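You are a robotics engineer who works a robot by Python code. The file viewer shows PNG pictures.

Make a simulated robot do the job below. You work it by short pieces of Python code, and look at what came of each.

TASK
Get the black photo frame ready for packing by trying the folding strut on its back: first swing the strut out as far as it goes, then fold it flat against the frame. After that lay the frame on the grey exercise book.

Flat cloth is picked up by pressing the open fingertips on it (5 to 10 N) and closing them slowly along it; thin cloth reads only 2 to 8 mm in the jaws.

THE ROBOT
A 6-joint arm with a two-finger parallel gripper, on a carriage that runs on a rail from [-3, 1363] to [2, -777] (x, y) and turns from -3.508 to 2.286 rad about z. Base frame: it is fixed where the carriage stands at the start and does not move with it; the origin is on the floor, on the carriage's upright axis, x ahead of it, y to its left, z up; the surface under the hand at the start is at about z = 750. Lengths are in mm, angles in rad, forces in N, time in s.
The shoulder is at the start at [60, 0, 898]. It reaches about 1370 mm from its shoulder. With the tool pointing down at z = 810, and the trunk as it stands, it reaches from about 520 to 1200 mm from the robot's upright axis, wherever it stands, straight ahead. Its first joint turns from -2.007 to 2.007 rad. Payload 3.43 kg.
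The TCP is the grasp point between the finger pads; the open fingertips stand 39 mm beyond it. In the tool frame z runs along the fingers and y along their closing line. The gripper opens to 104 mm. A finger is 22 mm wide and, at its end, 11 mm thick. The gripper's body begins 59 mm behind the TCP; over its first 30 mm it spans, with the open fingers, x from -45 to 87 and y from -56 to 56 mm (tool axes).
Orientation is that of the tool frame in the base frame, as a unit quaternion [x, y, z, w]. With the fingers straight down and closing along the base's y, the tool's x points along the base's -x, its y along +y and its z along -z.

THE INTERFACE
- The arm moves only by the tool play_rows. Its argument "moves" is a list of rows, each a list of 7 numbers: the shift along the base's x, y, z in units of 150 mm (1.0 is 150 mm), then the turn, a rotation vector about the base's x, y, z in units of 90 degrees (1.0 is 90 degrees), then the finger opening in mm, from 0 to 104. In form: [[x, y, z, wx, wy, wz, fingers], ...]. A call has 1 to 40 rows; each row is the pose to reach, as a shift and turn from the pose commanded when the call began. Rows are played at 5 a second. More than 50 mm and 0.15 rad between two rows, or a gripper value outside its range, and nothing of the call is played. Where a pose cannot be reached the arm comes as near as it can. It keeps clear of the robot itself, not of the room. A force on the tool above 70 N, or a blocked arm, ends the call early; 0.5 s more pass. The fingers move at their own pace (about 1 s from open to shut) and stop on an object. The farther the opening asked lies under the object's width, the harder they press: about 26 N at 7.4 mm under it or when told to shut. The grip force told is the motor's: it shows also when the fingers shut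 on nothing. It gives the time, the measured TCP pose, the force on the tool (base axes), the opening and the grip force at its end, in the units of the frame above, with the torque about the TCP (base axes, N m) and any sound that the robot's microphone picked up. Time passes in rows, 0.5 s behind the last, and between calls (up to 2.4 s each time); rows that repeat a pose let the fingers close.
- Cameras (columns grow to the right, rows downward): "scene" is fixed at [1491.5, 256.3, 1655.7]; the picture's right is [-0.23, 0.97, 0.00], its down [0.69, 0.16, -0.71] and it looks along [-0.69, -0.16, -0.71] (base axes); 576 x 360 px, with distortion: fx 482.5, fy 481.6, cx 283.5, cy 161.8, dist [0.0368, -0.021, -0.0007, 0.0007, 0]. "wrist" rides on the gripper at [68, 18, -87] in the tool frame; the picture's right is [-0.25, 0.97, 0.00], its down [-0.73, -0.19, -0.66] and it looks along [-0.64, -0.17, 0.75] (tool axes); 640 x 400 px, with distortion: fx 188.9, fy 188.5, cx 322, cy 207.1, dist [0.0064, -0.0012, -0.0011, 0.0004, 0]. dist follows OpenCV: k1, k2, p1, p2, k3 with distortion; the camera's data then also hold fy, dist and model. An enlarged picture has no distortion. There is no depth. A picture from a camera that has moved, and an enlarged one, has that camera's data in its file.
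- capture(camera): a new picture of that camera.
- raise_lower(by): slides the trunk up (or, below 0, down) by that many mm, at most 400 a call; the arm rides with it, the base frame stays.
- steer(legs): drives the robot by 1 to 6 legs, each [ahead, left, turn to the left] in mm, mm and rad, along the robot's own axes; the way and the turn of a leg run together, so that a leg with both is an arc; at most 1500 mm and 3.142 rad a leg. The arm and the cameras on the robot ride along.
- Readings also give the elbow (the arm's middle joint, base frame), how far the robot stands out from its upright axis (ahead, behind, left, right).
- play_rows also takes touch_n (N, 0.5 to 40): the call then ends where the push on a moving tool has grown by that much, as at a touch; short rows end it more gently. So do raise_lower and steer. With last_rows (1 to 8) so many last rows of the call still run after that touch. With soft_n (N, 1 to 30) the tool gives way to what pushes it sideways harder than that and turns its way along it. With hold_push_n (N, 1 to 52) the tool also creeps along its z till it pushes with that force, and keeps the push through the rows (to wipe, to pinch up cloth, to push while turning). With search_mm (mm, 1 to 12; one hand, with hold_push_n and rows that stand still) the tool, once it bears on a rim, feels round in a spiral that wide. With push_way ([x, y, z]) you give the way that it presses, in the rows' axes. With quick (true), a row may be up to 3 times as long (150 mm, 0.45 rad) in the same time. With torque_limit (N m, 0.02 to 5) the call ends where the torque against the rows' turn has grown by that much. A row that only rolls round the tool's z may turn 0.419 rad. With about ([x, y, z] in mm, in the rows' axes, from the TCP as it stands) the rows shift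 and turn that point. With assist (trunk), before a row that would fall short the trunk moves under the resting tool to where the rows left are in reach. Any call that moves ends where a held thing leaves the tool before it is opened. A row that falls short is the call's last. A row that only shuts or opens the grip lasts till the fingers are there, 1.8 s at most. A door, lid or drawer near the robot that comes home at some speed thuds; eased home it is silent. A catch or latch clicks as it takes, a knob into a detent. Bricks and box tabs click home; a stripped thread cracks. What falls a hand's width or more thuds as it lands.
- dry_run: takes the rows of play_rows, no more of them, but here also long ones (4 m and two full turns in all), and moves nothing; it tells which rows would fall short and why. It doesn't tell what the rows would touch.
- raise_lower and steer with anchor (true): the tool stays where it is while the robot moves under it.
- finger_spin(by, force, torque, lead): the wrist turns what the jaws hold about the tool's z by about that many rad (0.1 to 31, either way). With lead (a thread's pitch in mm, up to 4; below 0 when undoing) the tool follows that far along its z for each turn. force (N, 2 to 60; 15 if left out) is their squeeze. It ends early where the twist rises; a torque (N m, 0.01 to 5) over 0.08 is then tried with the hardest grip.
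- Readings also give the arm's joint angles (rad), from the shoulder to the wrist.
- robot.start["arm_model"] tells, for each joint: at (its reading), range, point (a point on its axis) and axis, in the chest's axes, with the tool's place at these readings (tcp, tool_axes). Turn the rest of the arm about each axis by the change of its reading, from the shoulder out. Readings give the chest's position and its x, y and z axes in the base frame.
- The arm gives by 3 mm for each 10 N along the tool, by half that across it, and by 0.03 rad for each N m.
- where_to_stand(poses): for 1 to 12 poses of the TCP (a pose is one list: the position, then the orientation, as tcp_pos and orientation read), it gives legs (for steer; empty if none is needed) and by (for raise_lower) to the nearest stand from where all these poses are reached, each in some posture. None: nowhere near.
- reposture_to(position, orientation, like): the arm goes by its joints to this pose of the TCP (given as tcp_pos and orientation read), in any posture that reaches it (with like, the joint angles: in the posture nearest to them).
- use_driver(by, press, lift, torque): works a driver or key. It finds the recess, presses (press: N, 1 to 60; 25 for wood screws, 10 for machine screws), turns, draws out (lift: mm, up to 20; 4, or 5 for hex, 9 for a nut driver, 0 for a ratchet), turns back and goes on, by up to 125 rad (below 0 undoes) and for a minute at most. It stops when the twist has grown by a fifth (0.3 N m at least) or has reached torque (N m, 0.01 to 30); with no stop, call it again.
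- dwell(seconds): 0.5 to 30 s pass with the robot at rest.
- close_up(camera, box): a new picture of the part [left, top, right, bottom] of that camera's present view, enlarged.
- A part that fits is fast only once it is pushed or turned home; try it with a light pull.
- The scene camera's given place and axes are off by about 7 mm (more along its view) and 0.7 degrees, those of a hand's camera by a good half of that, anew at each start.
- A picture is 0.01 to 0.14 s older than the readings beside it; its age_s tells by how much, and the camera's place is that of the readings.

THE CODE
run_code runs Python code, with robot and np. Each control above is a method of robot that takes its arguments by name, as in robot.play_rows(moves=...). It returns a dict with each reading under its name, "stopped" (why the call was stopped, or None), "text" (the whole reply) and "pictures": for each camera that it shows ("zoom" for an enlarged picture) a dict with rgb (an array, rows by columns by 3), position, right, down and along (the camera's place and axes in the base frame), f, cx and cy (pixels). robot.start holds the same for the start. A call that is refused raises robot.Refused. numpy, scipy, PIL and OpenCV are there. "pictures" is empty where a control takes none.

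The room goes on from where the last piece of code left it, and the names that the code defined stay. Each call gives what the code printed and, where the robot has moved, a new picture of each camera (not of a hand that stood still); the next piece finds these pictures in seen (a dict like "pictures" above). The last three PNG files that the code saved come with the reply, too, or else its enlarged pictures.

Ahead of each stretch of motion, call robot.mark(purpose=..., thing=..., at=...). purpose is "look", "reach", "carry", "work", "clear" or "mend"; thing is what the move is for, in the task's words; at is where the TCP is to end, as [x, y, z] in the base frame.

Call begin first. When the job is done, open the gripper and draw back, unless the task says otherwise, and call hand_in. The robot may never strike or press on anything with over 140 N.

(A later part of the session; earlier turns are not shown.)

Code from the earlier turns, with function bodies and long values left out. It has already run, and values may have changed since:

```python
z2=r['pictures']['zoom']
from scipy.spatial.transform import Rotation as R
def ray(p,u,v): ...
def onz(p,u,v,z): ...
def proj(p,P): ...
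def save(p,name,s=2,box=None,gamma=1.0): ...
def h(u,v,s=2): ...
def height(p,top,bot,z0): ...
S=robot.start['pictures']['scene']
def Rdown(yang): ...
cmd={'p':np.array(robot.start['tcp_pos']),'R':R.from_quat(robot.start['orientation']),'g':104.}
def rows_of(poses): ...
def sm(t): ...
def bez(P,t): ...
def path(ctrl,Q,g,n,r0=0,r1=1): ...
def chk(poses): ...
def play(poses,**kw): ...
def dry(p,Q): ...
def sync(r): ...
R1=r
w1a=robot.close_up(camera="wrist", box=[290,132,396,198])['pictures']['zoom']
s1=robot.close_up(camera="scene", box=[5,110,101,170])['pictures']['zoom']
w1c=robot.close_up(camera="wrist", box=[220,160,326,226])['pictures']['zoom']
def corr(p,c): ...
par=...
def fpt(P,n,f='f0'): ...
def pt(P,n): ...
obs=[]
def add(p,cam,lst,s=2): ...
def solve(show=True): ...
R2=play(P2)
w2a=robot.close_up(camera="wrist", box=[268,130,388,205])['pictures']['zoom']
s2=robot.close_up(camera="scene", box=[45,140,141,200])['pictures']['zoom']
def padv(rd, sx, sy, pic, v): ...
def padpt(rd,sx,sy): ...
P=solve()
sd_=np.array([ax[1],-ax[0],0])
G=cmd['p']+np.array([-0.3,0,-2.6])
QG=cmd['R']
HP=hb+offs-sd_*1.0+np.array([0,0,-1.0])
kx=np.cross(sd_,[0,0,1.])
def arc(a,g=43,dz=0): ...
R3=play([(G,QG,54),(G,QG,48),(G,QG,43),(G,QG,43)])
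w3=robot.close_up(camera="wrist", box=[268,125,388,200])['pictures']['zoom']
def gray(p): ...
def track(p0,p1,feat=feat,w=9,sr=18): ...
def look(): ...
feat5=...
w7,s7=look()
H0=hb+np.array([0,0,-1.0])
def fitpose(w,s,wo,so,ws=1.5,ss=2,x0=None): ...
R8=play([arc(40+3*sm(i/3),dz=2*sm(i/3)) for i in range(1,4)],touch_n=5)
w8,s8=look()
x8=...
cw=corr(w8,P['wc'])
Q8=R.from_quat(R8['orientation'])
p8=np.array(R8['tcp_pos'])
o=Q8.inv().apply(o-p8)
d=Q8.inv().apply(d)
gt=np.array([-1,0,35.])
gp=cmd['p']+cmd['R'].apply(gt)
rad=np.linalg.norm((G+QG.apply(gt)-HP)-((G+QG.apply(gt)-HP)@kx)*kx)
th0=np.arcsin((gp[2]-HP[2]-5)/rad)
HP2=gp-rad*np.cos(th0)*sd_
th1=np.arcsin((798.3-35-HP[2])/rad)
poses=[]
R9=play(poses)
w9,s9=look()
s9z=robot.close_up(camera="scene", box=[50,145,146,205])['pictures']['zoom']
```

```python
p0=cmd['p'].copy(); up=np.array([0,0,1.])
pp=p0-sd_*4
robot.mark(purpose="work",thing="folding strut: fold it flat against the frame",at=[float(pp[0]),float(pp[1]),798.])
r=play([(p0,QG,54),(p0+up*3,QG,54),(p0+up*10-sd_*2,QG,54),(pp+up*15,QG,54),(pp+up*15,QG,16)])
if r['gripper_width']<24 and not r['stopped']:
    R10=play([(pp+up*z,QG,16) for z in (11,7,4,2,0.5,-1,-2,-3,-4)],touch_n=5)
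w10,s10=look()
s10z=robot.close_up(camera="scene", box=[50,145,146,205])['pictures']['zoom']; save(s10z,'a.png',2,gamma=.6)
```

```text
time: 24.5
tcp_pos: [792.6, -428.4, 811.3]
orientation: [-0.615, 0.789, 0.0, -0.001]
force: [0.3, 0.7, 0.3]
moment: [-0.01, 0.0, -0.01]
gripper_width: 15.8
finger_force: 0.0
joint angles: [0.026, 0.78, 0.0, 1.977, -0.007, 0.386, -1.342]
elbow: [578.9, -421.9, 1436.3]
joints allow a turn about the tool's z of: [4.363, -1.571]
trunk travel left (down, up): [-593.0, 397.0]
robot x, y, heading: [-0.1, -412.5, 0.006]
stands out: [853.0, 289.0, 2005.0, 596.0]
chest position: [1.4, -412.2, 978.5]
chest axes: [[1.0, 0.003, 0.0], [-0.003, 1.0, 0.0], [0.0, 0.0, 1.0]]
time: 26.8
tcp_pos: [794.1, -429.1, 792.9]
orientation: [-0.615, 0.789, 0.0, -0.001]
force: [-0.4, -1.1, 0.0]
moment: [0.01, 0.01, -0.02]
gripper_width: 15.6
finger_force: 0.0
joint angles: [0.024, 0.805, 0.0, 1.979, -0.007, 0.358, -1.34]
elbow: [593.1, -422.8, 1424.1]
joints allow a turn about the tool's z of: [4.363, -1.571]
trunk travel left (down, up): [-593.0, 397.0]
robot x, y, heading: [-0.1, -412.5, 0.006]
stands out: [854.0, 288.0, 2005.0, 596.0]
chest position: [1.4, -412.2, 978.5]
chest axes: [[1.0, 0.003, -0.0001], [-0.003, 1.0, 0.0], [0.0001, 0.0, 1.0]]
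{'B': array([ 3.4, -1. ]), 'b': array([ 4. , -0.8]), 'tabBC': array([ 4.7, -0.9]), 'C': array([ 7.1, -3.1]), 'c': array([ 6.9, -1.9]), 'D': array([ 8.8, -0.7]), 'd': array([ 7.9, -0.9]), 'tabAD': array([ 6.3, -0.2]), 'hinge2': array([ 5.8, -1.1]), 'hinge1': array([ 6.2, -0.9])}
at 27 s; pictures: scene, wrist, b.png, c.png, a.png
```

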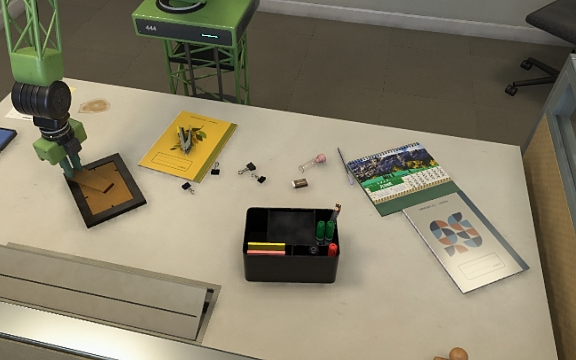

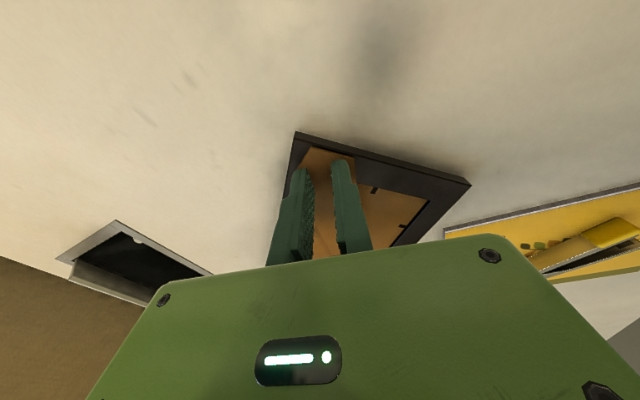

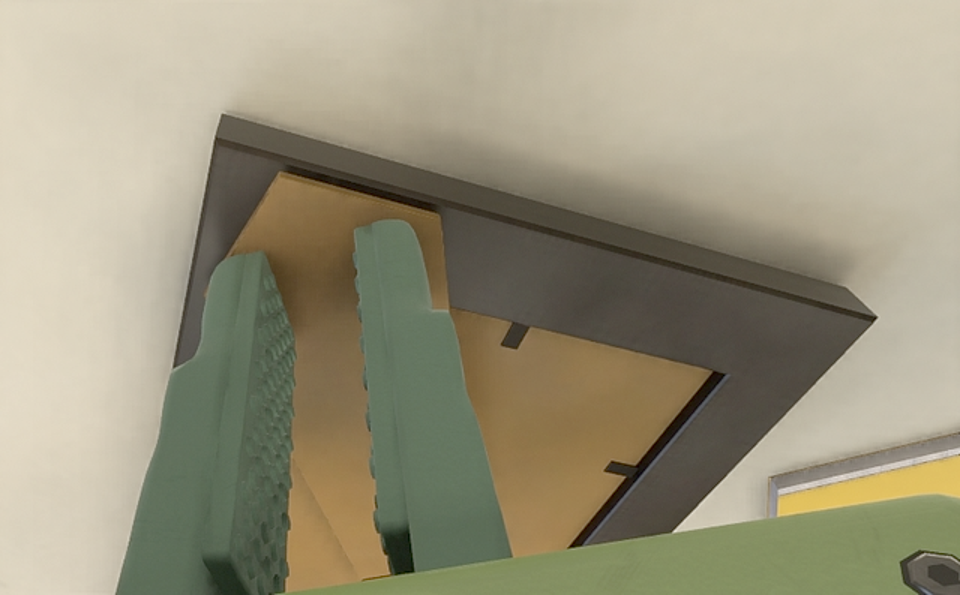

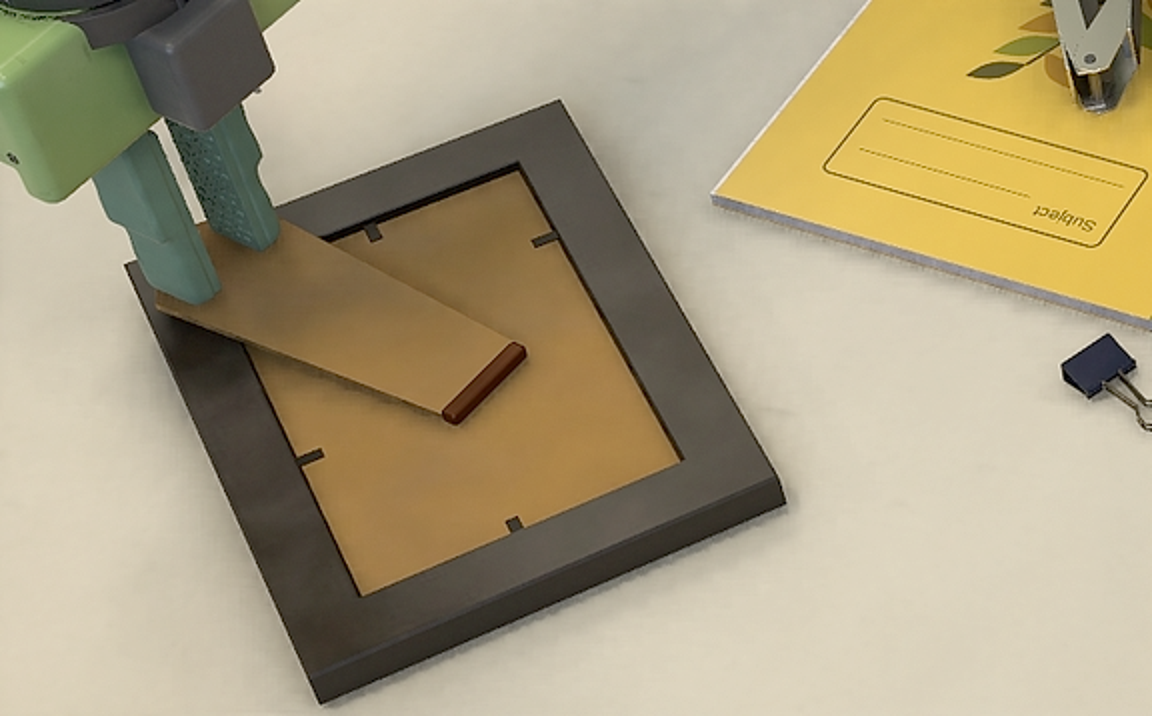

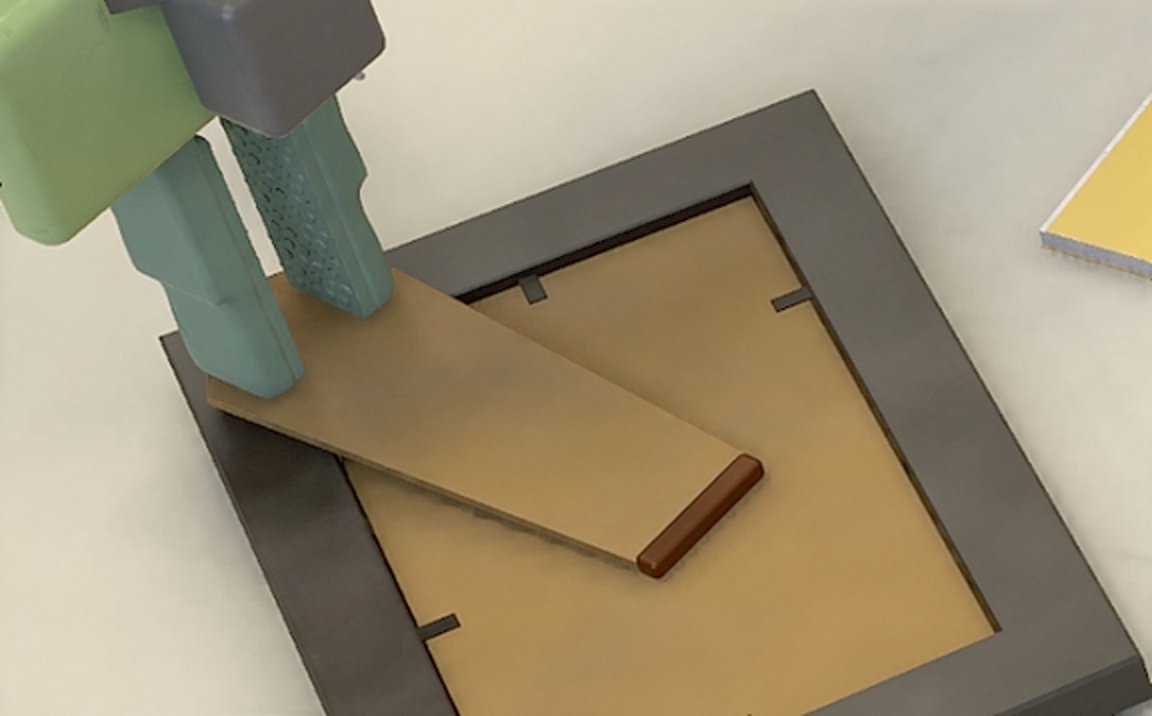

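```python
p0=cmd['p'].copy()
robot.mark(purpose="work",thing="folding strut: fold it flat against the frame",at=[float(p0[0]),float(p0[1]),789.])
R11=play([(p0-up*z,QG,16) for z in np.arange(1,11)*1.0],touch_n=5)
w11,s11=look()
s11z=robot.close_up(camera="scene", box=[50,145,146,205])['pictures']['zoom']; save(s11z,'a.png',2,gamma=.6)
w11z=robot.close_up(camera="wrist", box=[275,122,395,197])['pictures']['zoom']; save(w11z,'c.png',2,gamma=.6)
```

```text
time: 28.9
tcp_pos: [793.8, -428.4, 788.9]
orientation: [-0.615, 0.789, 0.0, -0.001]
force: [-0.4, 0.0, 0.1]
moment: [0.02, 0.0, 0.0]
gripper_width: 15.6
finger_force: 0.1
joint angles: [0.026, 0.812, 0.0, 1.979, -0.007, 0.353, -1.34]
elbow: [591.7, -423.2, 1422.7]
joints allow a turn about the tool's z of: [4.363, -1.571]
trunk travel left (down, up): [-593.0, 397.0]
robot x, y, heading: [-0.1, -412.5, 0.006]
stands out: [854.0, 289.0, 2005.0, 596.0]
chest position: [1.4, -412.2, 978.5]
chest axes: [[1.0, 0.003, 0.0], [-0.003, 1.0, 0.0], [0.0, 0.0, 1.0]]
stopped in row 8: the force on the tool changed by as much as was asked; the commanded pose now lies on the row's line, as far along as the tool got
{'B': array([ 3.4, -1. ]), 'b': array([ 4. , -0.8]), 'tabBC': array([ 4.7, -0.9]), 'C': array([ 7.1, -3.1]), 'c': array([ 6.9, -1.9]), 'D': array([ 8.8, -0.7]), 'd': array([ 7.9, -0.9]), 'tabAD': array([ 6.3, -0.2]), 'hinge2': array([ 5.7, -1.2]), 'hinge1': array([ 6.1, -1. ])}
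at 29 s; pictures: scene, wrist, b.png, a.png, c.png
```

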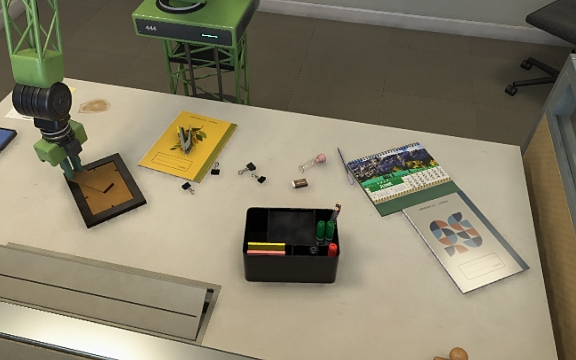

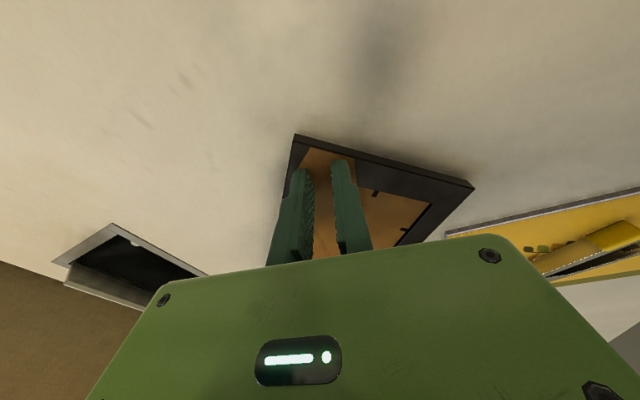

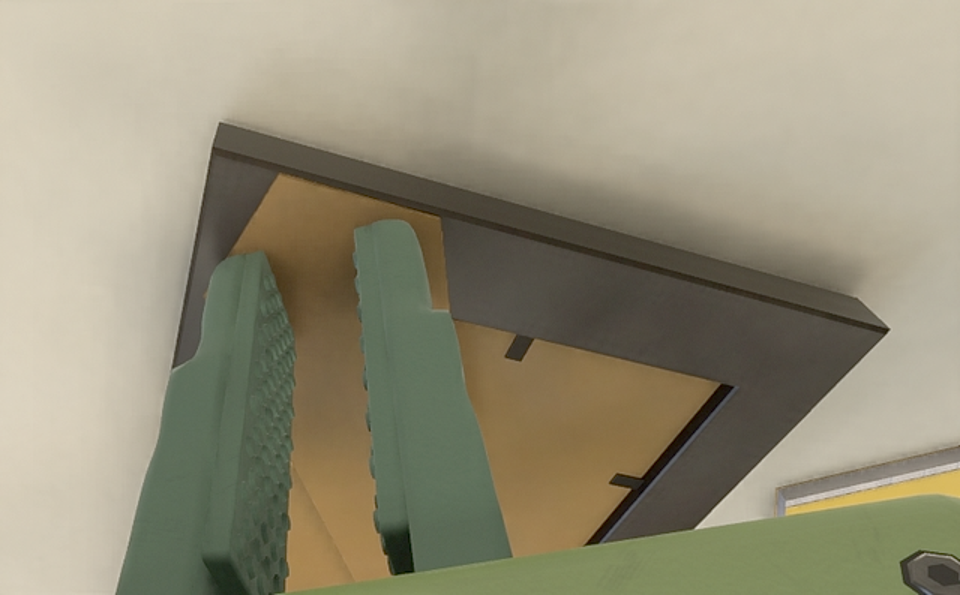

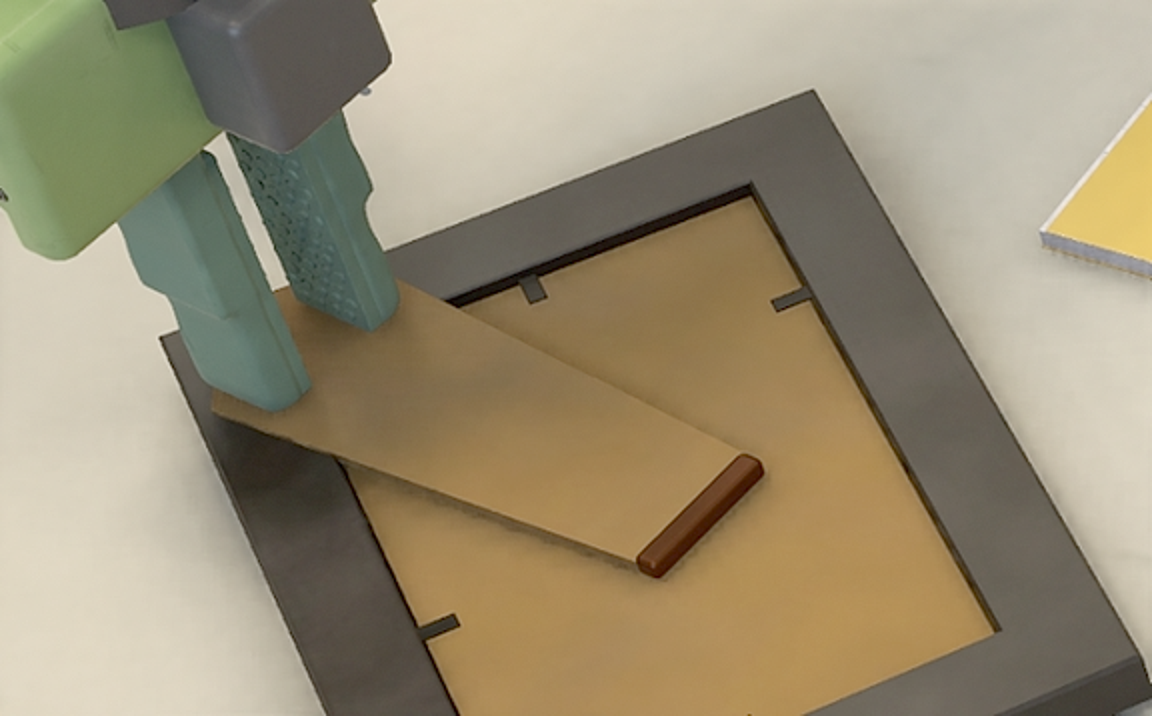

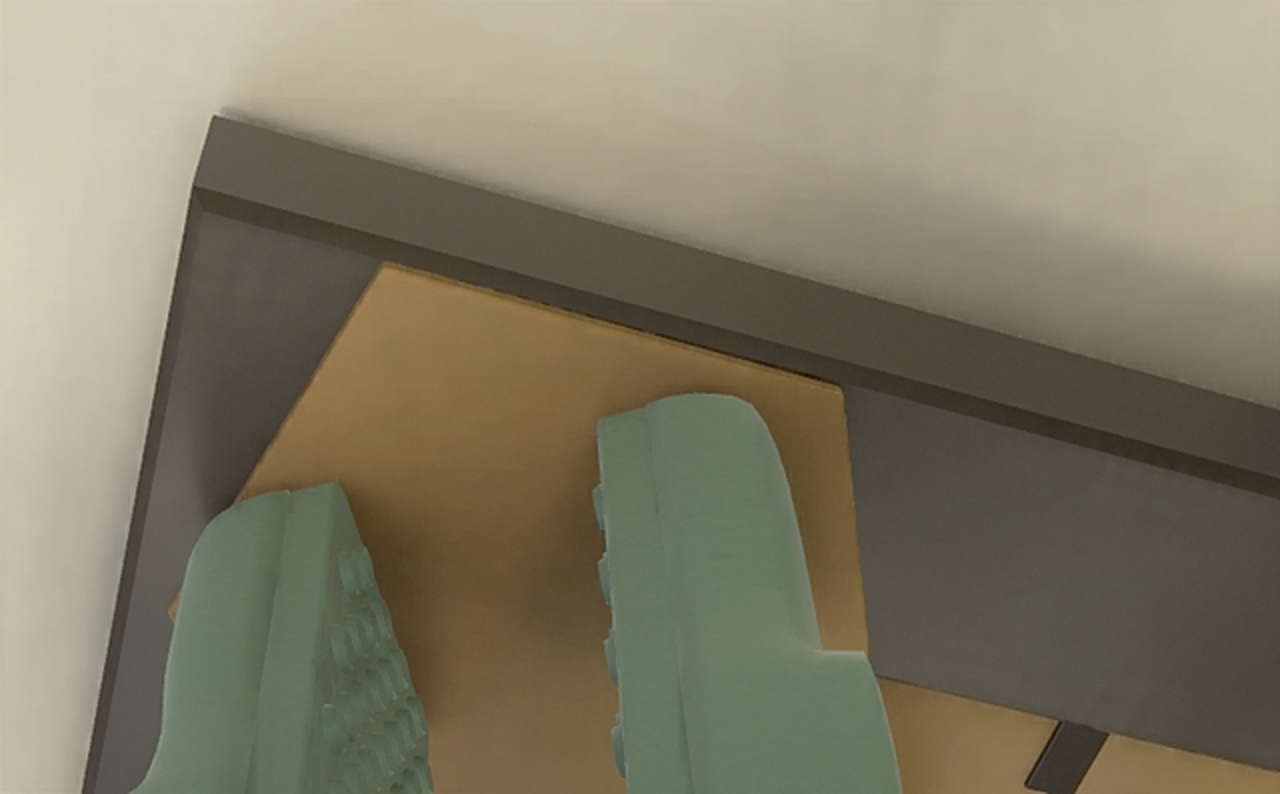

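```python
par['k']=([0.1,0],[.1,.0005]); par['gw']=([0.5],[1]); par['g1']=([0],[.15]); par['g2']=([0],[.15]); par['v11']=par['v1']
par['f1']=([815,-341,.8],[99,99,9])
def tipz(P,w): return P['pad'][1]-P['k'][0]*(104-w)-P['k'][1]*(104-w)**2
def padpt(rd,sx,sy):
    return lambda P: np.array(rd['tcp_pos'])+R.from_quat(rd['orientation']).apply([sx*P['pad'][0],sy*(rd['gripper_width']+P['gw'][0])/2,tipz(P,rd['gripper_width'])])
obs[:]=[o for o in obs if not callable(o[2])]
add(w1a,['wc'],[(padpt(R1,1,1),(968,158))]); add(w1c,['wc'],[(padpt(R1,1,-1),(623,111)),(padpt(R1,-1,-1),(751,373))])
add(s1,['sc'],[(padv(R1,1,1,w1a,'v1'),(719,328)),(padv(R1,-1,1,w1a,'v1'),(794,360)),(padv(R1,-1,-1,w1a,'v1'),(521,579))])
add(w2a,['wc'],[(padpt(R2,1,1),(993,198)),(padpt(R2,1,-1),(122,412)),(padpt(R2,-1,-1),(231,648))])
add(s2,['sc'],[(padv(R2,1,1,w2a,'v2'),(394,256)),(padv(R2,-1,1,w2a,'v2'),(467,289)),(padv(R2,-1,-1,w2a,'v2'),(255,476))])
add(w11z,['wc'],[(padpt(R11,1,1),(596,420)),(padpt(R11,1,-1),(339,481))])
add(s11z,['sc'],[(padv(R11,1,1,w11z,'v11'),(297,301)),(padv(R11,-1,1,w11z,'v11'),(370,332)),(padv(R11,-1,-1,w11z,'v11'),(312,387))])
F1=lambda n:(lambda P:fpt(P,n,'f1'))
add(w11z,['wc','v11'],[(F1('A_bot'),(213,115)),(F1('A_ch'),(194,185)),(F1('A_top'),(204,210))])
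add(w11,['wc','v11'],[(F1('B_bot'),(857,297)),(F1('B_ch'),(890,329)),(F1('b_top'),(736,386))],1.5)
add(s11z,['sc'],[(F1('A_ch'),(159,338)),(F1('B_top'),(813,90)),(F1('b_top'),(752,181)),(F1('c_top'),(1001,630))])
add(s11,['sc'],[(F1('C_bot'),(787,503)),(F1('D_bot'),(321,704)),(F1('d_top'),(360,596))])
P=solve()
print([ (w,round(tipz(P,w),1)) for w in (104,72,60,48,32,21.5,15.6)])
print('tip at contact',padv(R11,0,0,w11z,'v11')(P),'frame top',P['zt'][0]+P['dim'][2])
cz2=corr(z2,P['sc'])
zk1=robot.close_up(camera="scene", box=[440,240,536,300])['pictures']['zoom']; save(zk1,'a.png',2,gamma=.7)
zk2=robot.close_up(camera="scene", box=[390,180,486,240])['pictures']['zoom']; save(zk2,'b.png',2,gamma=.7)
zk3=robot.close_up(camera="scene", box=[225,140,425,290])['pictures']['zoom']; save(zk3,'c.png',2,gamma=.7)
```

```text
sc [  7.726   1.568 -20.546  -0.009   0.014  -0.01 ] +- [2.54  2.927 3.375 0.002 0.002 0.002]
wc [-2.447 -2.726 -1.506  0.006  0.014  0.004] +- [0.286 0.546 0.624 0.002 0.002 0.001]
v0 [-0.168 -0.265 -0.286  0.001 -0.001  0.   ] +- [0.591 0.593 0.605 0.002 0.002 0.002]
v1 [ 0.587 -0.293 -0.73  -0.002 -0.003 -0.002] +- [0.434 0.456 0.418 0.001 0.001 0.001]
zt [741.623] +- [0.869]
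f0 [ 815.914 -343.337    0.783] +- [0.454 0.442 0.002]
dim [196.896 145.203  12.981   0.902  21.901   4.   ] +- [ 0.471  0.376  0.173  0.048  0.106 99.   ]
S1 [ 816.091 -439.654  768.827] +- [0.43  0.437 0.873]
T [ 789.82  -453.663  771.226] +- [0.421 0.437 0.887]
S2 [ 768.303 -431.811  769.418] +- [0.423 0.447 0.881]
B1 [ 834.937 -333.998  756.02 ] +- [0.48  0.514 0.872]
B2 [ 802.458 -325.787  756.042] +- [0.474 0.525 0.874]
th [2.122] +- [0.153]
pad [10.565 38.941] +- [0.062 0.298]
t1 [ 768.942 -392.661  751.518] +- [0.453 0.473 0.897]
t2 [ 766.206 -390.329  751.735] +- [0.455 0.475 0.897]
t3 [ 853.2   -366.311  751.597] +- [0.471 0.475 0.857]
t4 [ 855.903 -363.596  751.775] +- [0.473 0.477 0.858]
t5 [ 867.47  -297.844  751.722] +- [0.517 0.531 0.887]
t6 [ 864.999 -295.342  751.511] +- [0.518 0.532 0.888]
t7 [ 756.63  -342.837  751.705] +- [0.488 0.519 0.896]
t8 [ 759.332 -340.225  751.745] +- [0.489 0.521 0.895]
v2 [-0.204  0.625  0.071  0.     0.001 -0.001] +- [0.426 0.437 0.404 0.002 0.002 0.002]
g1 [-0.] +- [0.15]
g2 [-0.] +- [0.15]
k [-0.215  0.003] +- [0.026 0.   ]
gw [2.118] +- [0.147]
v11 [-0.727 -0.215  0.586 -0.    -0.003 -0.001] +- [0.436 0.473 0.417 0.002 0.002 0.002]
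f1 [ 814.698 -340.037    0.799] +- [0.472 0.459 0.002]
rms 1.3330772293461597 [(62, array([ 0.3, -2.6])), (63, array([-1.6, -1.6])), (64, array([-2.2, -1.8])), (68, array([6.7, 4.4])), (69, array([7.5, 2.5])), (70, array([5.4, 0.5])), (72, array([ 1.8, -0.5])), (73, array([ 2.2, -1.1])), (74, array([-6.7, -0.4])), (75, array([-7.9, -0.3])), (77, array([-0.3,  1.6]))]
[(104, np.float64(38.9)), (72, np.float64(42.5)), (60, np.float64(42.1)), (48, np.float64(40.7)), (32, np.float64(37.4)), (21.5, np.float64(34.4)), (15.6, np.float64(32.3))]
tip at contact [ 794.95 -428.8   755.99] frame top 754.6033433635463
at 29 s; pictures: a.png, b.png, c.png
```

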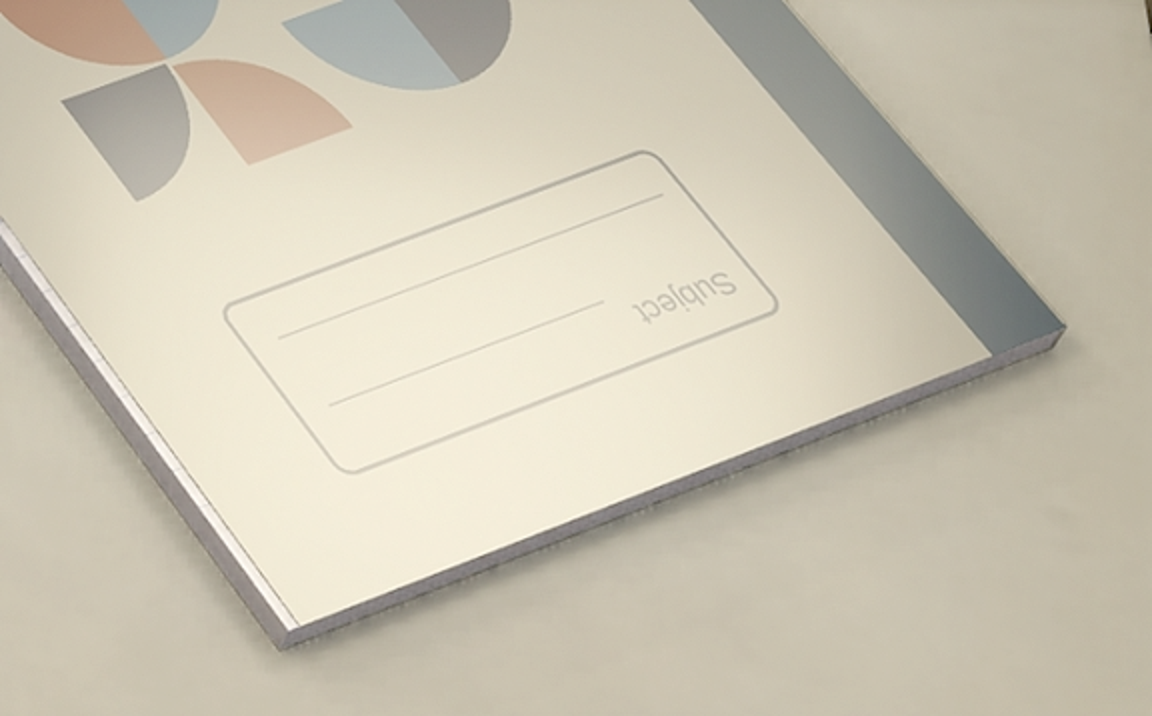

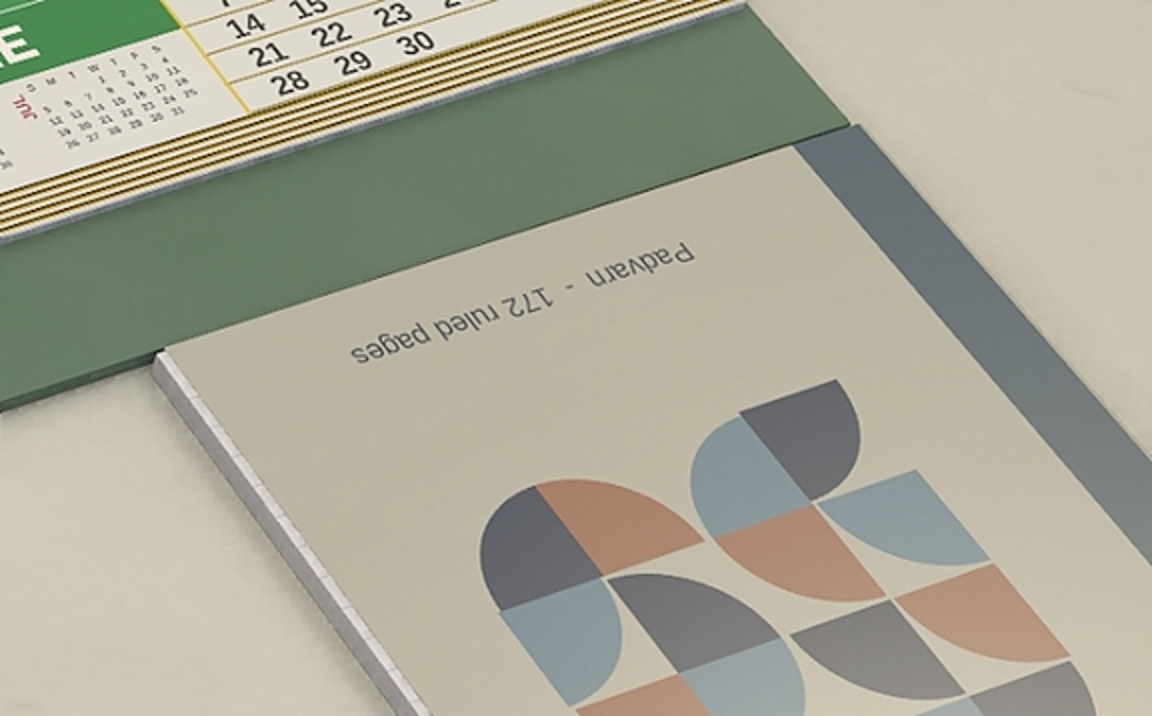

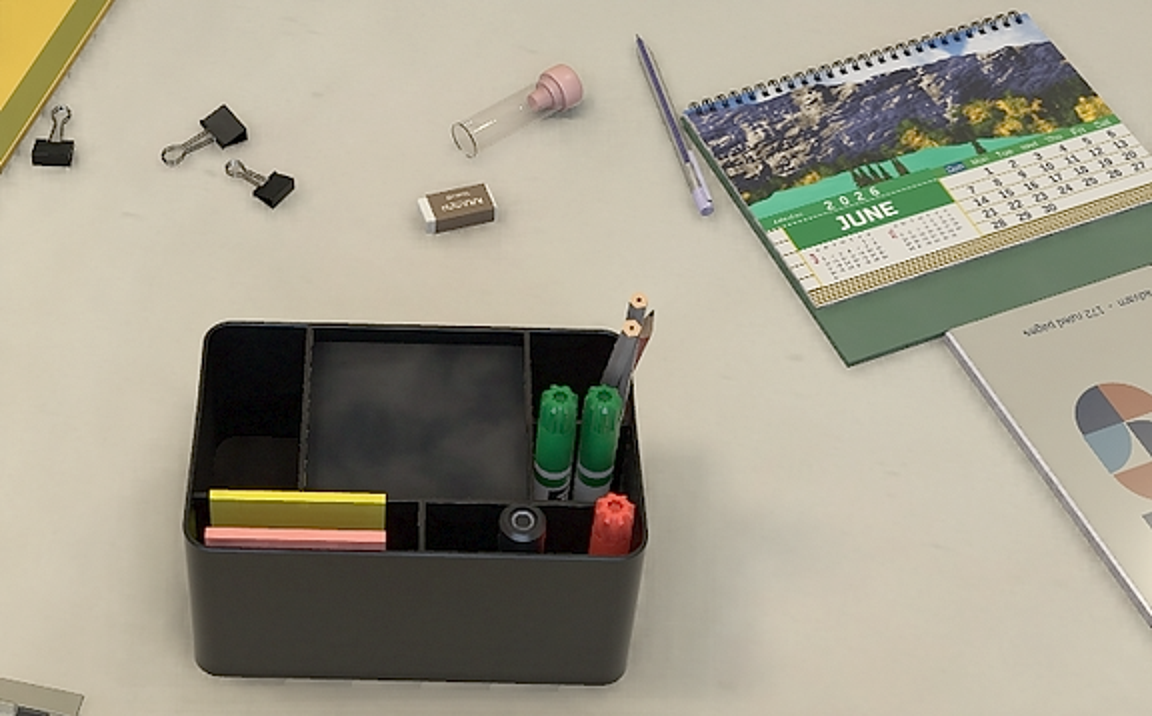

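```python
def intool(rd,p,uv,s,sy):
    Q=R.from_quat(rd['orientation']); t=np.array(rd['tcp_pos'])
    o,d=ray(p,*h(*uv,s)); o=Q.inv().apply(o-t); d=Q.inv().apply(d)
    return o, o+d*(10.5*sy-o[0])/d[0], o+d*(39-o[2])/d[2]
WS=robot.start['pictures']['wrist']
for nm,rd,p,uv,s,sx in [('L104',robot.start,WS,(255,170.5),1,1),('L73',R1,w1c,(623,111),2,1),('L60',R2,w2a,(122,412),2,1),('L48',R3,w3,(154,345),1.5,1),('L16',R11,w11z,(339,481),2,1),
   ('R104',robot.start,WS,(390.5,137.5),1,1),('R73',R1,w1a,(968,158),2,1),('R60',R2,w2a,(993,198),2,1),('R48',R3,w3,(673,219),1.5,1),('R16',R11,w11z,(596,420),2,1),
   ('l73',R1,w1c,(751,373),2,-1),('l60',R2,w2a,(231,648),2,-1),('l48',R3,w3,(231,529),1.5,-1),('l16',R11,w11,(296,340),1.5,-1)]:
    print(nm,*intool(rd,p,uv,s,sx))
for p in (w1a,w1c,w2a,w3,w11z,w11): print(p['f'],p['cx'],p['cy'],p['rgb'].shape)
```

```text
L104 [ 68.54  17.86 -87.3 ] [ 10.5  -49.59  38.52] [ 10.28 -49.85  39.  ]
L73 [ 67.53  17.46 -87.27] [ 10.5  -34.62  32.97] [  7.64 -37.23  39.  ]
L60 [ 69.01  17.31 -85.71] [ 10.5  -30.15  34.62] [  8.37 -31.87  39.  ]
L48 [ 68.52  18.78 -87.77] [ 10.5  -22.07  29.75] [  5.94 -25.28  39.  ]
L16 [ 68.2   18.96 -87.77] [10.5  -6.61 23.52] [  2.48 -10.16  39.  ]
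R104 [ 68.54  17.86 -87.3 ] [10.5  49.96 38.64] [10.33 50.05 39.  ]
R73 [ 67.53  17.46 -87.27] [10.5  35.46 32.97] [ 7.64 36.36 39.  ]
R60 [ 69.01  17.31 -85.71] [10.5  28.99 35.08] [ 8.6  29.36 39.  ]
R48 [ 68.52  18.78 -87.77] [10.5  24.01 30.1 ] [ 6.12 24.4  39.  ]
R16 [ 68.2   18.96 -87.77] [10.5   9.83 23.61] [ 2.53  8.57 39.  ]
l73 [ 67.53  17.46 -87.27] [-10.5  -35.41  34.6 ] [-13.32 -37.32  39.  ]
l60 [ 69.01  17.31 -85.71] [-10.5  -30.51  35.4 ] [-12.86 -31.94  39.  ]
l48 [ 68.52  18.78 -87.77] [-10.5  -22.45  30.21] [-16.38 -25.52  39.  ]
l16 [ 68.2   18.96 -87.77] [-10.5   -6.63  24.4 ] [-20.75  -9.97  39.  ]
1135.4 194.1 451.3 (397, 640, 3)
1134.0 613.7 282.6 (397, 640, 3)
999.2 288.4 407.7 (397, 640, 3)
1000.3 288.4 434.2 (397, 640, 3)
1000.3 251.5 450.1 (397, 640, 3)
468.9 214.1 265.1 (397, 640, 3)
at 29 s; pictures: none, as the robot has not moved
```

```python
def camM(p):
    M=np.c_[p['right'],p['down'],p['along']]; U,_,Vt=np.linalg.svd(M); return R.from_matrix(U@Vt)
prs=[(robot.start,WS),(R1,w1a),(R2,w2a),(R3,w3),(R11,w11z),(R9,w9),(R10,w10)]
MT=R.concatenate([R.from_quat(a['orientation']).inv()*camM(b) for a,b in prs]).mean(); CT=np.array([68,18,-87.])
def toolof(p):
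    Q=camM(p)*MT.inv(); return np.array(p['position'])-Q.apply(CT),Q
def rdof(rd,p):
    t,Q=toolof(p); return {'tcp_pos':t,'orientation':Q.as_quat(),'gripper_width':rd['gripper_width']}
par['k']=([0.18,0],[.05,1e-7]); par['pad']=([10.5,39],[1,.5])
obs[:]=[o for o in obs if not callable(o[2])]
r1,r2,r11=rdof(R1,w1a),rdof(R2,w2a),rdof(R11,w11z)
add(w1a,['wc'],[(padpt(r1,1,1),(968,158))]); add(w1c,['wc'],[(padpt(rdof(R1,w1c),1,-1),(623,111)),(padpt(rdof(R1,w1c),-1,-1),(751,373))])
add(s1,['sc'],[(padv(r1,1,1,w1a,'v1'),(719,328)),(padv(r1,-1,1,w1a,'v1'),(794,360)),(padv(r1,-1,-1,w1a,'v1'),(521,579))])
add(w2a,['wc'],[(padpt(r2,1,1),(993,198)),(padpt(r2,1,-1),(122,412)),(padpt(r2,-1,-1),(231,648))])
add(s2,['sc'],[(padv(r2,1,1,w2a,'v2'),(394,256)),(padv(r2,-1,1,w2a,'v2'),(467,289)),(padv(r2,-1,-1,w2a,'v2'),(255,476))])
add(w11z,['wc'],[(padpt(r11,1,1),(596,420)),(padpt(r11,1,-1),(339,481))])
add(s11z,['sc'],[(padv(r11,1,1,w11z,'v11'),(297,301)),(padv(r11,-1,1,w11z,'v11'),(370,332)),(padv(r11,-1,-1,w11z,'v11'),(312,387))])
add(w11z,['wc','v11'],[(F1('A_bot'),(213,115)),(F1('A_ch'),(194,185)),(F1('A_top'),(204,210))])
add(w11,['wc','v11'],[(F1('B_bot'),(857,297)),(F1('B_ch'),(890,329)),(F1('b_top'),(736,386))],1.5)
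add(s11z,['sc'],[(F1('A_ch'),(159,338)),(F1('B_top'),(813,90)),(F1('b_top'),(752,181)),(F1('c_top'),(1001,630))])
add(s11,['sc'],[(F1('C_bot'),(787,503)),(F1('D_bot'),(321,704)),(F1('d_top'),(360,596))])
P=solve()
print([ (w,round(tipz(P,w),1)) for w in (104,72,60,48,32,21.5,15.6)])
print('tip at contact',padv(r11,0,0,w11z,'v11')(P),'frame top',P['zt'][0]+P['dim'][2], r11)
zt=P['zt'][0]
print(height(corr(zk1,P['sc']),h(290,630),h(282,651),zt))
BK=np.array([onz(corr(zk1,P['sc']),*h(290,630),zt+8),onz(corr(zk1,P['sc']),*h(1066,325),zt+8),onz(corr(zk2,P['sc']),*h(860,124),zt+8),onz(corr(zk2,P['sc']),*h(158,353),zt+8)])
print(BK,BK.mean(0),[np.linalg.norm(BK[i]-BK[i-1]) for i in range(4)]); d=BK[0]+BK[1]-BK[2]-BK[3]; byaw=np.degrees(np.arctan2(d[1],d[0])); print(byaw)
cS=corr(S,P['sc']); print('yellow',onz(cS,138,165,zt),onz(cS,199,182,zt),'clip',onz(cS,186,186,zt))
c3=corr(zk3,P['sc']); print('org',[onz(c3,*h(*uv),zt+107) for uv in [(185,545),(647,552),(630,330),(205,322)]])
```

```text
sc [  5.063   6.605 -13.291  -0.003   0.012  -0.001] +- [2.507 2.888 3.358 0.002 0.002 0.002]
wc [-0.919  2.34  -7.614  0.001  0.003  0.004] +- [0.281 0.461 0.508 0.002 0.002 0.001]
v0 [-0.257 -0.583 -0.087  0.001 -0.    -0.   ] +- [0.59  0.592 0.604 0.002 0.002 0.002]
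v1 [ 1.016 -0.431 -0.57  -0.    -0.     0.   ] +- [0.432 0.455 0.418 0.001 0.001 0.001]
zt [751.514] +- [0.704]
f0 [ 816.387 -344.18     0.777] +- [0.452 0.44  0.002]
dim [196.172 143.586  12.881   0.885  21.688   4.   ] +- [ 0.47   0.373  0.17   0.047  0.105 99.   ]
S1 [ 815.452 -439.821  778.42 ] +- [0.429 0.435 0.72 ]
T [ 789.212 -453.636  780.873] +- [0.42  0.435 0.733]
S2 [ 768.091 -431.926  779.039] +- [0.421 0.444 0.73 ]
B1 [ 835.173 -334.887  765.656] +- [0.479 0.511 0.713]
B2 [ 802.926 -326.689  765.589] +- [0.473 0.522 0.717]
th [2.085] +- [0.151]
pad [10.594 39.146] +- [0.061 0.49 ]
t1 [ 769.123 -393.096  761.334] +- [0.451 0.47  0.74 ]
t2 [ 766.427 -390.771  761.542] +- [0.453 0.472 0.74 ]
t3 [ 853.096 -367.101  761.388] +- [0.47  0.473 0.698]
t4 [ 855.813 -364.403  761.566] +- [0.472 0.475 0.699]
t5 [ 867.883 -298.949  761.439] +- [0.516 0.529 0.727]
t6 [ 865.444 -296.449  761.221] +- [0.517 0.53  0.728]
t7 [ 757.302 -343.568  761.395] +- [0.486 0.516 0.737]
t8 [ 760.003 -340.977  761.428] +- [0.486 0.518 0.737]
v2 [ 0.181  0.617  0.115  0.     0.001 -0.   ] +- [0.424 0.436 0.402 0.002 0.002 0.002]
g1 [-0.] +- [0.15]
g2 [0.] +- [0.15]
k [0.179 0.   ] +- [0.003 0.   ]
gw [1.674] +- [0.146]
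v11 [-1.568  0.13   0.345 -0.001 -0.     0.   ] +- [0.433 0.472 0.415 0.002 0.002 0.002]
f1 [ 815.627 -340.922    0.795] +- [0.471 0.456 0.002]
rms 0.35986180047518335 [('D_ch', array([-0.6,  1.5]))]
[(104, np.float64(39.1)), (72, np.float64(33.4)), (60, np.float64(31.3)), (48, np.float64(29.1)), (32, np.float64(26.2)), (21.5, np.float64(24.4)), (15.6, np.float64(23.3))]
tip at contact [ 794.21 -428.69  766.25] frame top 764.3951565194745 {'tcp_pos': array([ 792.67, -428.26,  789.68]), 'orientation': array([ 0.62, -0.79, -0.  ,  0.  ]), 'gripper_width': 15.6}
(array([913.18, 522.27, 751.51]), array([913.01, 521.87, 758.22]))
[[913.85 521.5  759.51]
 [817.56 662.12 759.51]
 [620.82 528.04 759.51]
 [717.23 387.59 759.51]] [767.37 524.81 759.51] [np.float64(237.89692682211233), np.float64(170.4277549906254), np.float64(238.08533412345182), np.float64(170.3521742166088)]
34.26616767464906
yellow [ 716.78 -297.63  751.51] [ 737.67 -121.59  751.51] clip [ 758.17 -148.74  751.51]
org [array([990.14,  73.36, 858.51]), array([950.15, 259.65, 858.51]), array([834.74, 235.57, 858.51]), array([873.85,  48.93, 858.51])]
at 29 s; pictures: none, as the robot has not moved
```

```python
fy=P['f1'][2]; fu=np.array([np.cos(fy),np.sin(fy),0]); fv=np.array([-np.sin(fy),np.cos(fy),0]); FC=np.r_[P['f1'][:2],zt+P['dim'][2]]
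BM=FC+fv*(P['dim'][1]/2-11)
QB=R.from_rotvec(np.cross(up,fv)*np.radians(2.5))*Rdown(np.degrees(fy)+90); print(QB.apply([0,0,1]),fv)
GB=BM-QB.apply([0,0,26.2])
robot.mark(purpose="reach",thing="black photo frame",at=list(map(float,GB-up*5)))
poses=path([cmd['p']+up*35,GB+up*40,GB+up*5],QB,32,12,0.15,0.85); chk(poses)
t=robot.dry_run(moves=rows_of(poses))['text']; print(t)
if 'every row' in t:
    R12=play(poses)
    w12=robot.close_up(camera="wrist", box=[262,125,382,200])['pictures']['zoom']; save(w12,'a.png',2,gamma=.6)
    w12b=robot.close_up(camera="wrist", box=[90,20,410,280])['pictures']['zoom']; save(w12b,'b.png',2,gamma=.6)
    s12=robot.close_up(camera="scene", box=[58,145,154,205])['pictures']['zoom']; save(s12,'c.png',2,gamma=.6)
```

```text
[ 0.03 -0.03 -1.  ] [-0.71  0.7   0.  ]
max step 24.32191006036852 0.09306434358812408
every row is in reach
time: 32.2
tcp_pos: [772.3, -296.8, 795.9]
orientation: [-0.387, 0.922, -0.02, 0.01]
force: [-0.4, 0.8, 0.2]
moment: [-0.02, 0.01, 0.01]
gripper_width: 30.8
finger_force: 0.1
joint angles: [-0.166, 0.791, 0.0, 2.025, -0.117, 0.302, -0.517]
elbow: [572.7, -325.6, 1431.5]
joints allow a turn about the tool's z of: [3.491, -2.443]
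trunk travel left (down, up): [-593.0, 397.0]
robot x, y, heading: [-0.1, -412.5, 0.006]
stands out: [831.0, 289.0, 2005.0, 596.0]
chest position: [1.4, -412.3, 978.5]
chest axes: [[1.0, 0.003, 0.0], [-0.003, 1.0, 0.0001], [0.0, -0.0001, 1.0]]
at 32 s; pictures: scene, wrist, a.png, b.png, c.png
```

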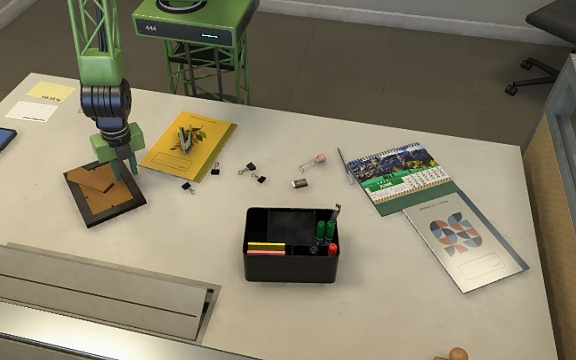

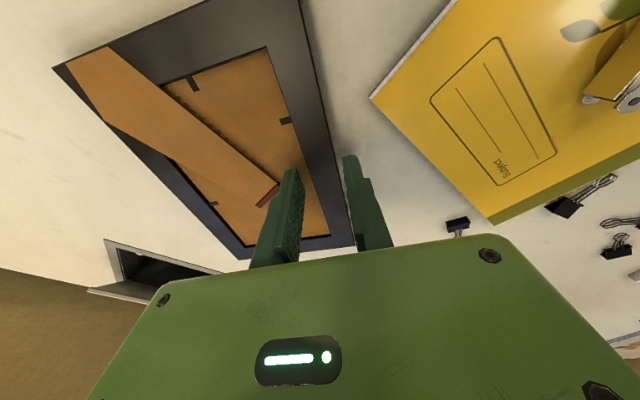

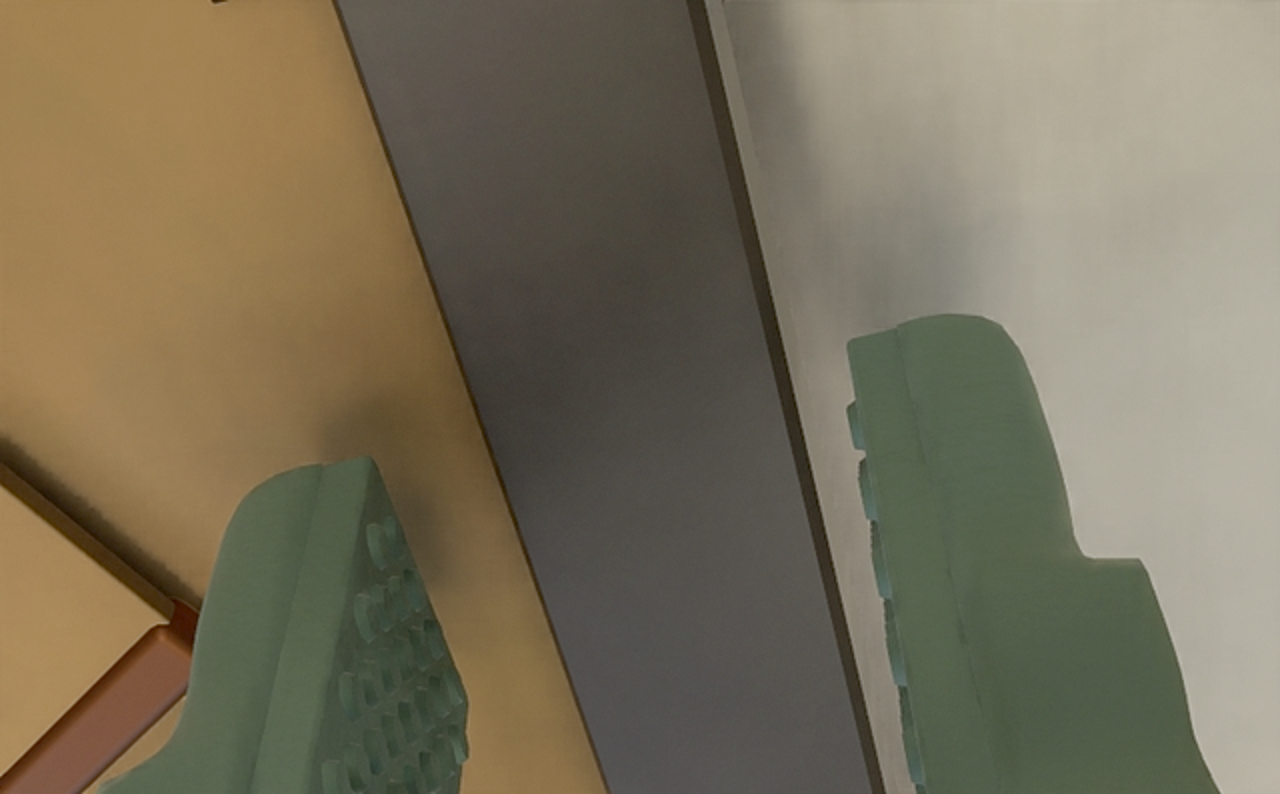

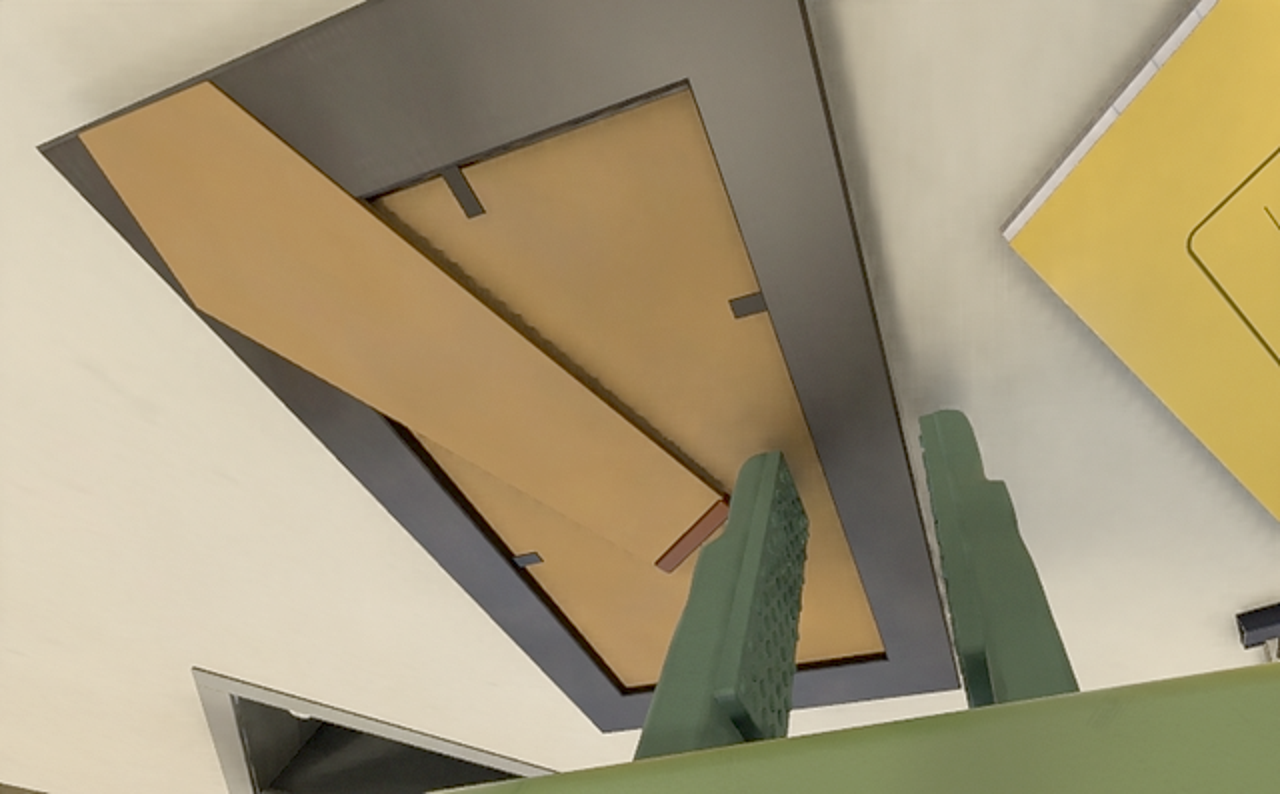

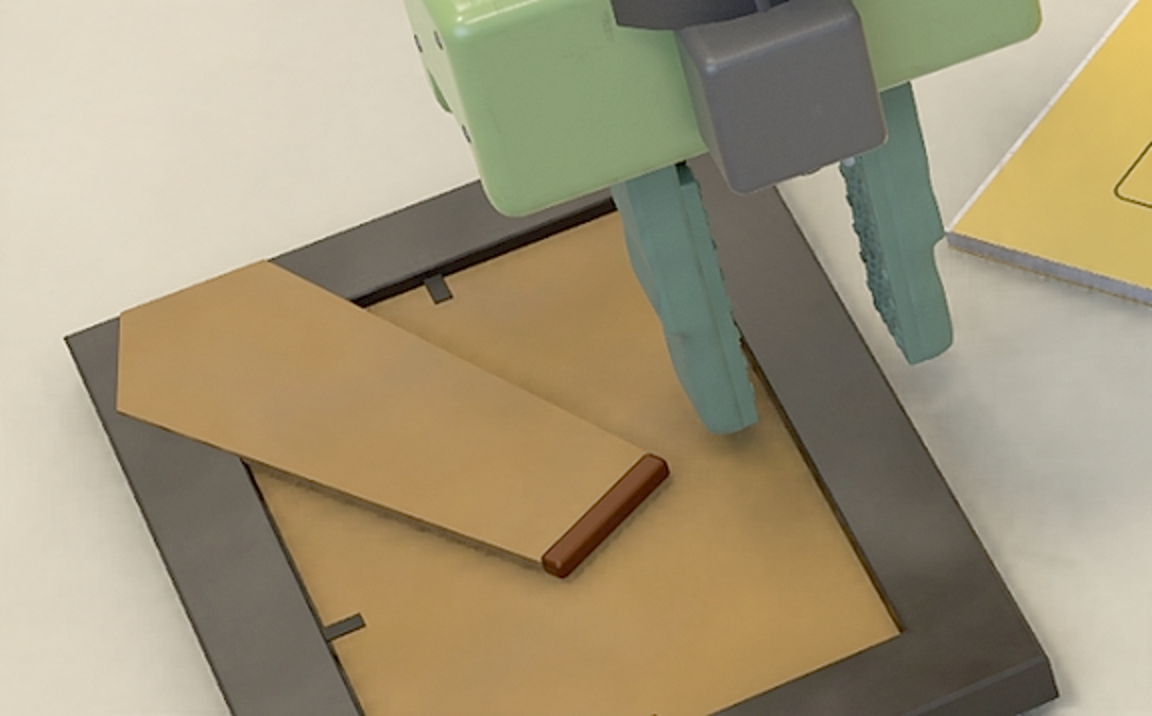

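```python
p0=cmd['p'].copy(); print(p0)
R13=play([(p0-up*z,QB,32) for z in (3,5.5,7.5,8.5,9.5,10.5,11.5,12.5,13.5,14.5)],touch_n=4)
w13=robot.close_up(camera="wrist", box=[262,125,382,200])['pictures']['zoom']; save(w13,'a.png',2,gamma=.6)
s13=robot.close_up(camera="scene", box=[58,145,154,205])['pictures']['zoom']; save(s13,'c.png',2,gamma=.6)
print(toolof(w13)[0],toolof(w12)[0])
```

```text
[ 771.42 -297.54  795.57]
time: 34.2
tcp_pos: [772.3, -298.1, 787.5]
orientation: [-0.389, 0.921, -0.02, 0.009]
force: [0.0, 0.4, 0.3]
moment: [0.0, -0.02, 0.03]
gripper_width: 30.8
finger_force: 0.1
joint angles: [-0.166, 0.803, 0.0, 2.025, -0.122, 0.29, -0.511]
elbow: [579.3, -323.8, 1419.6]
joints allow a turn about the tool's z of: [3.491, -2.443]
trunk travel left (down, up): [-593.0, 397.0]
robot x, y, heading: [-0.1, -412.5, 0.006]
stands out: [831.0, 289.0, 2005.0, 596.0]
chest position: [1.4, -412.2, 978.5]
chest axes: [[1.0, 0.003, 0.0], [-0.003, 1.0, 0.0], [0.0, 0.0, 1.0]]
stopped in row 7: the force on the tool changed by as much as was asked; the commanded pose now lies on the row's line, as far along as the tool got
[ 771.3  -298.58  787.21] [ 771.52 -296.83  795.3 ]
at 34 s; pictures: scene, wrist, a.png, c.png
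```

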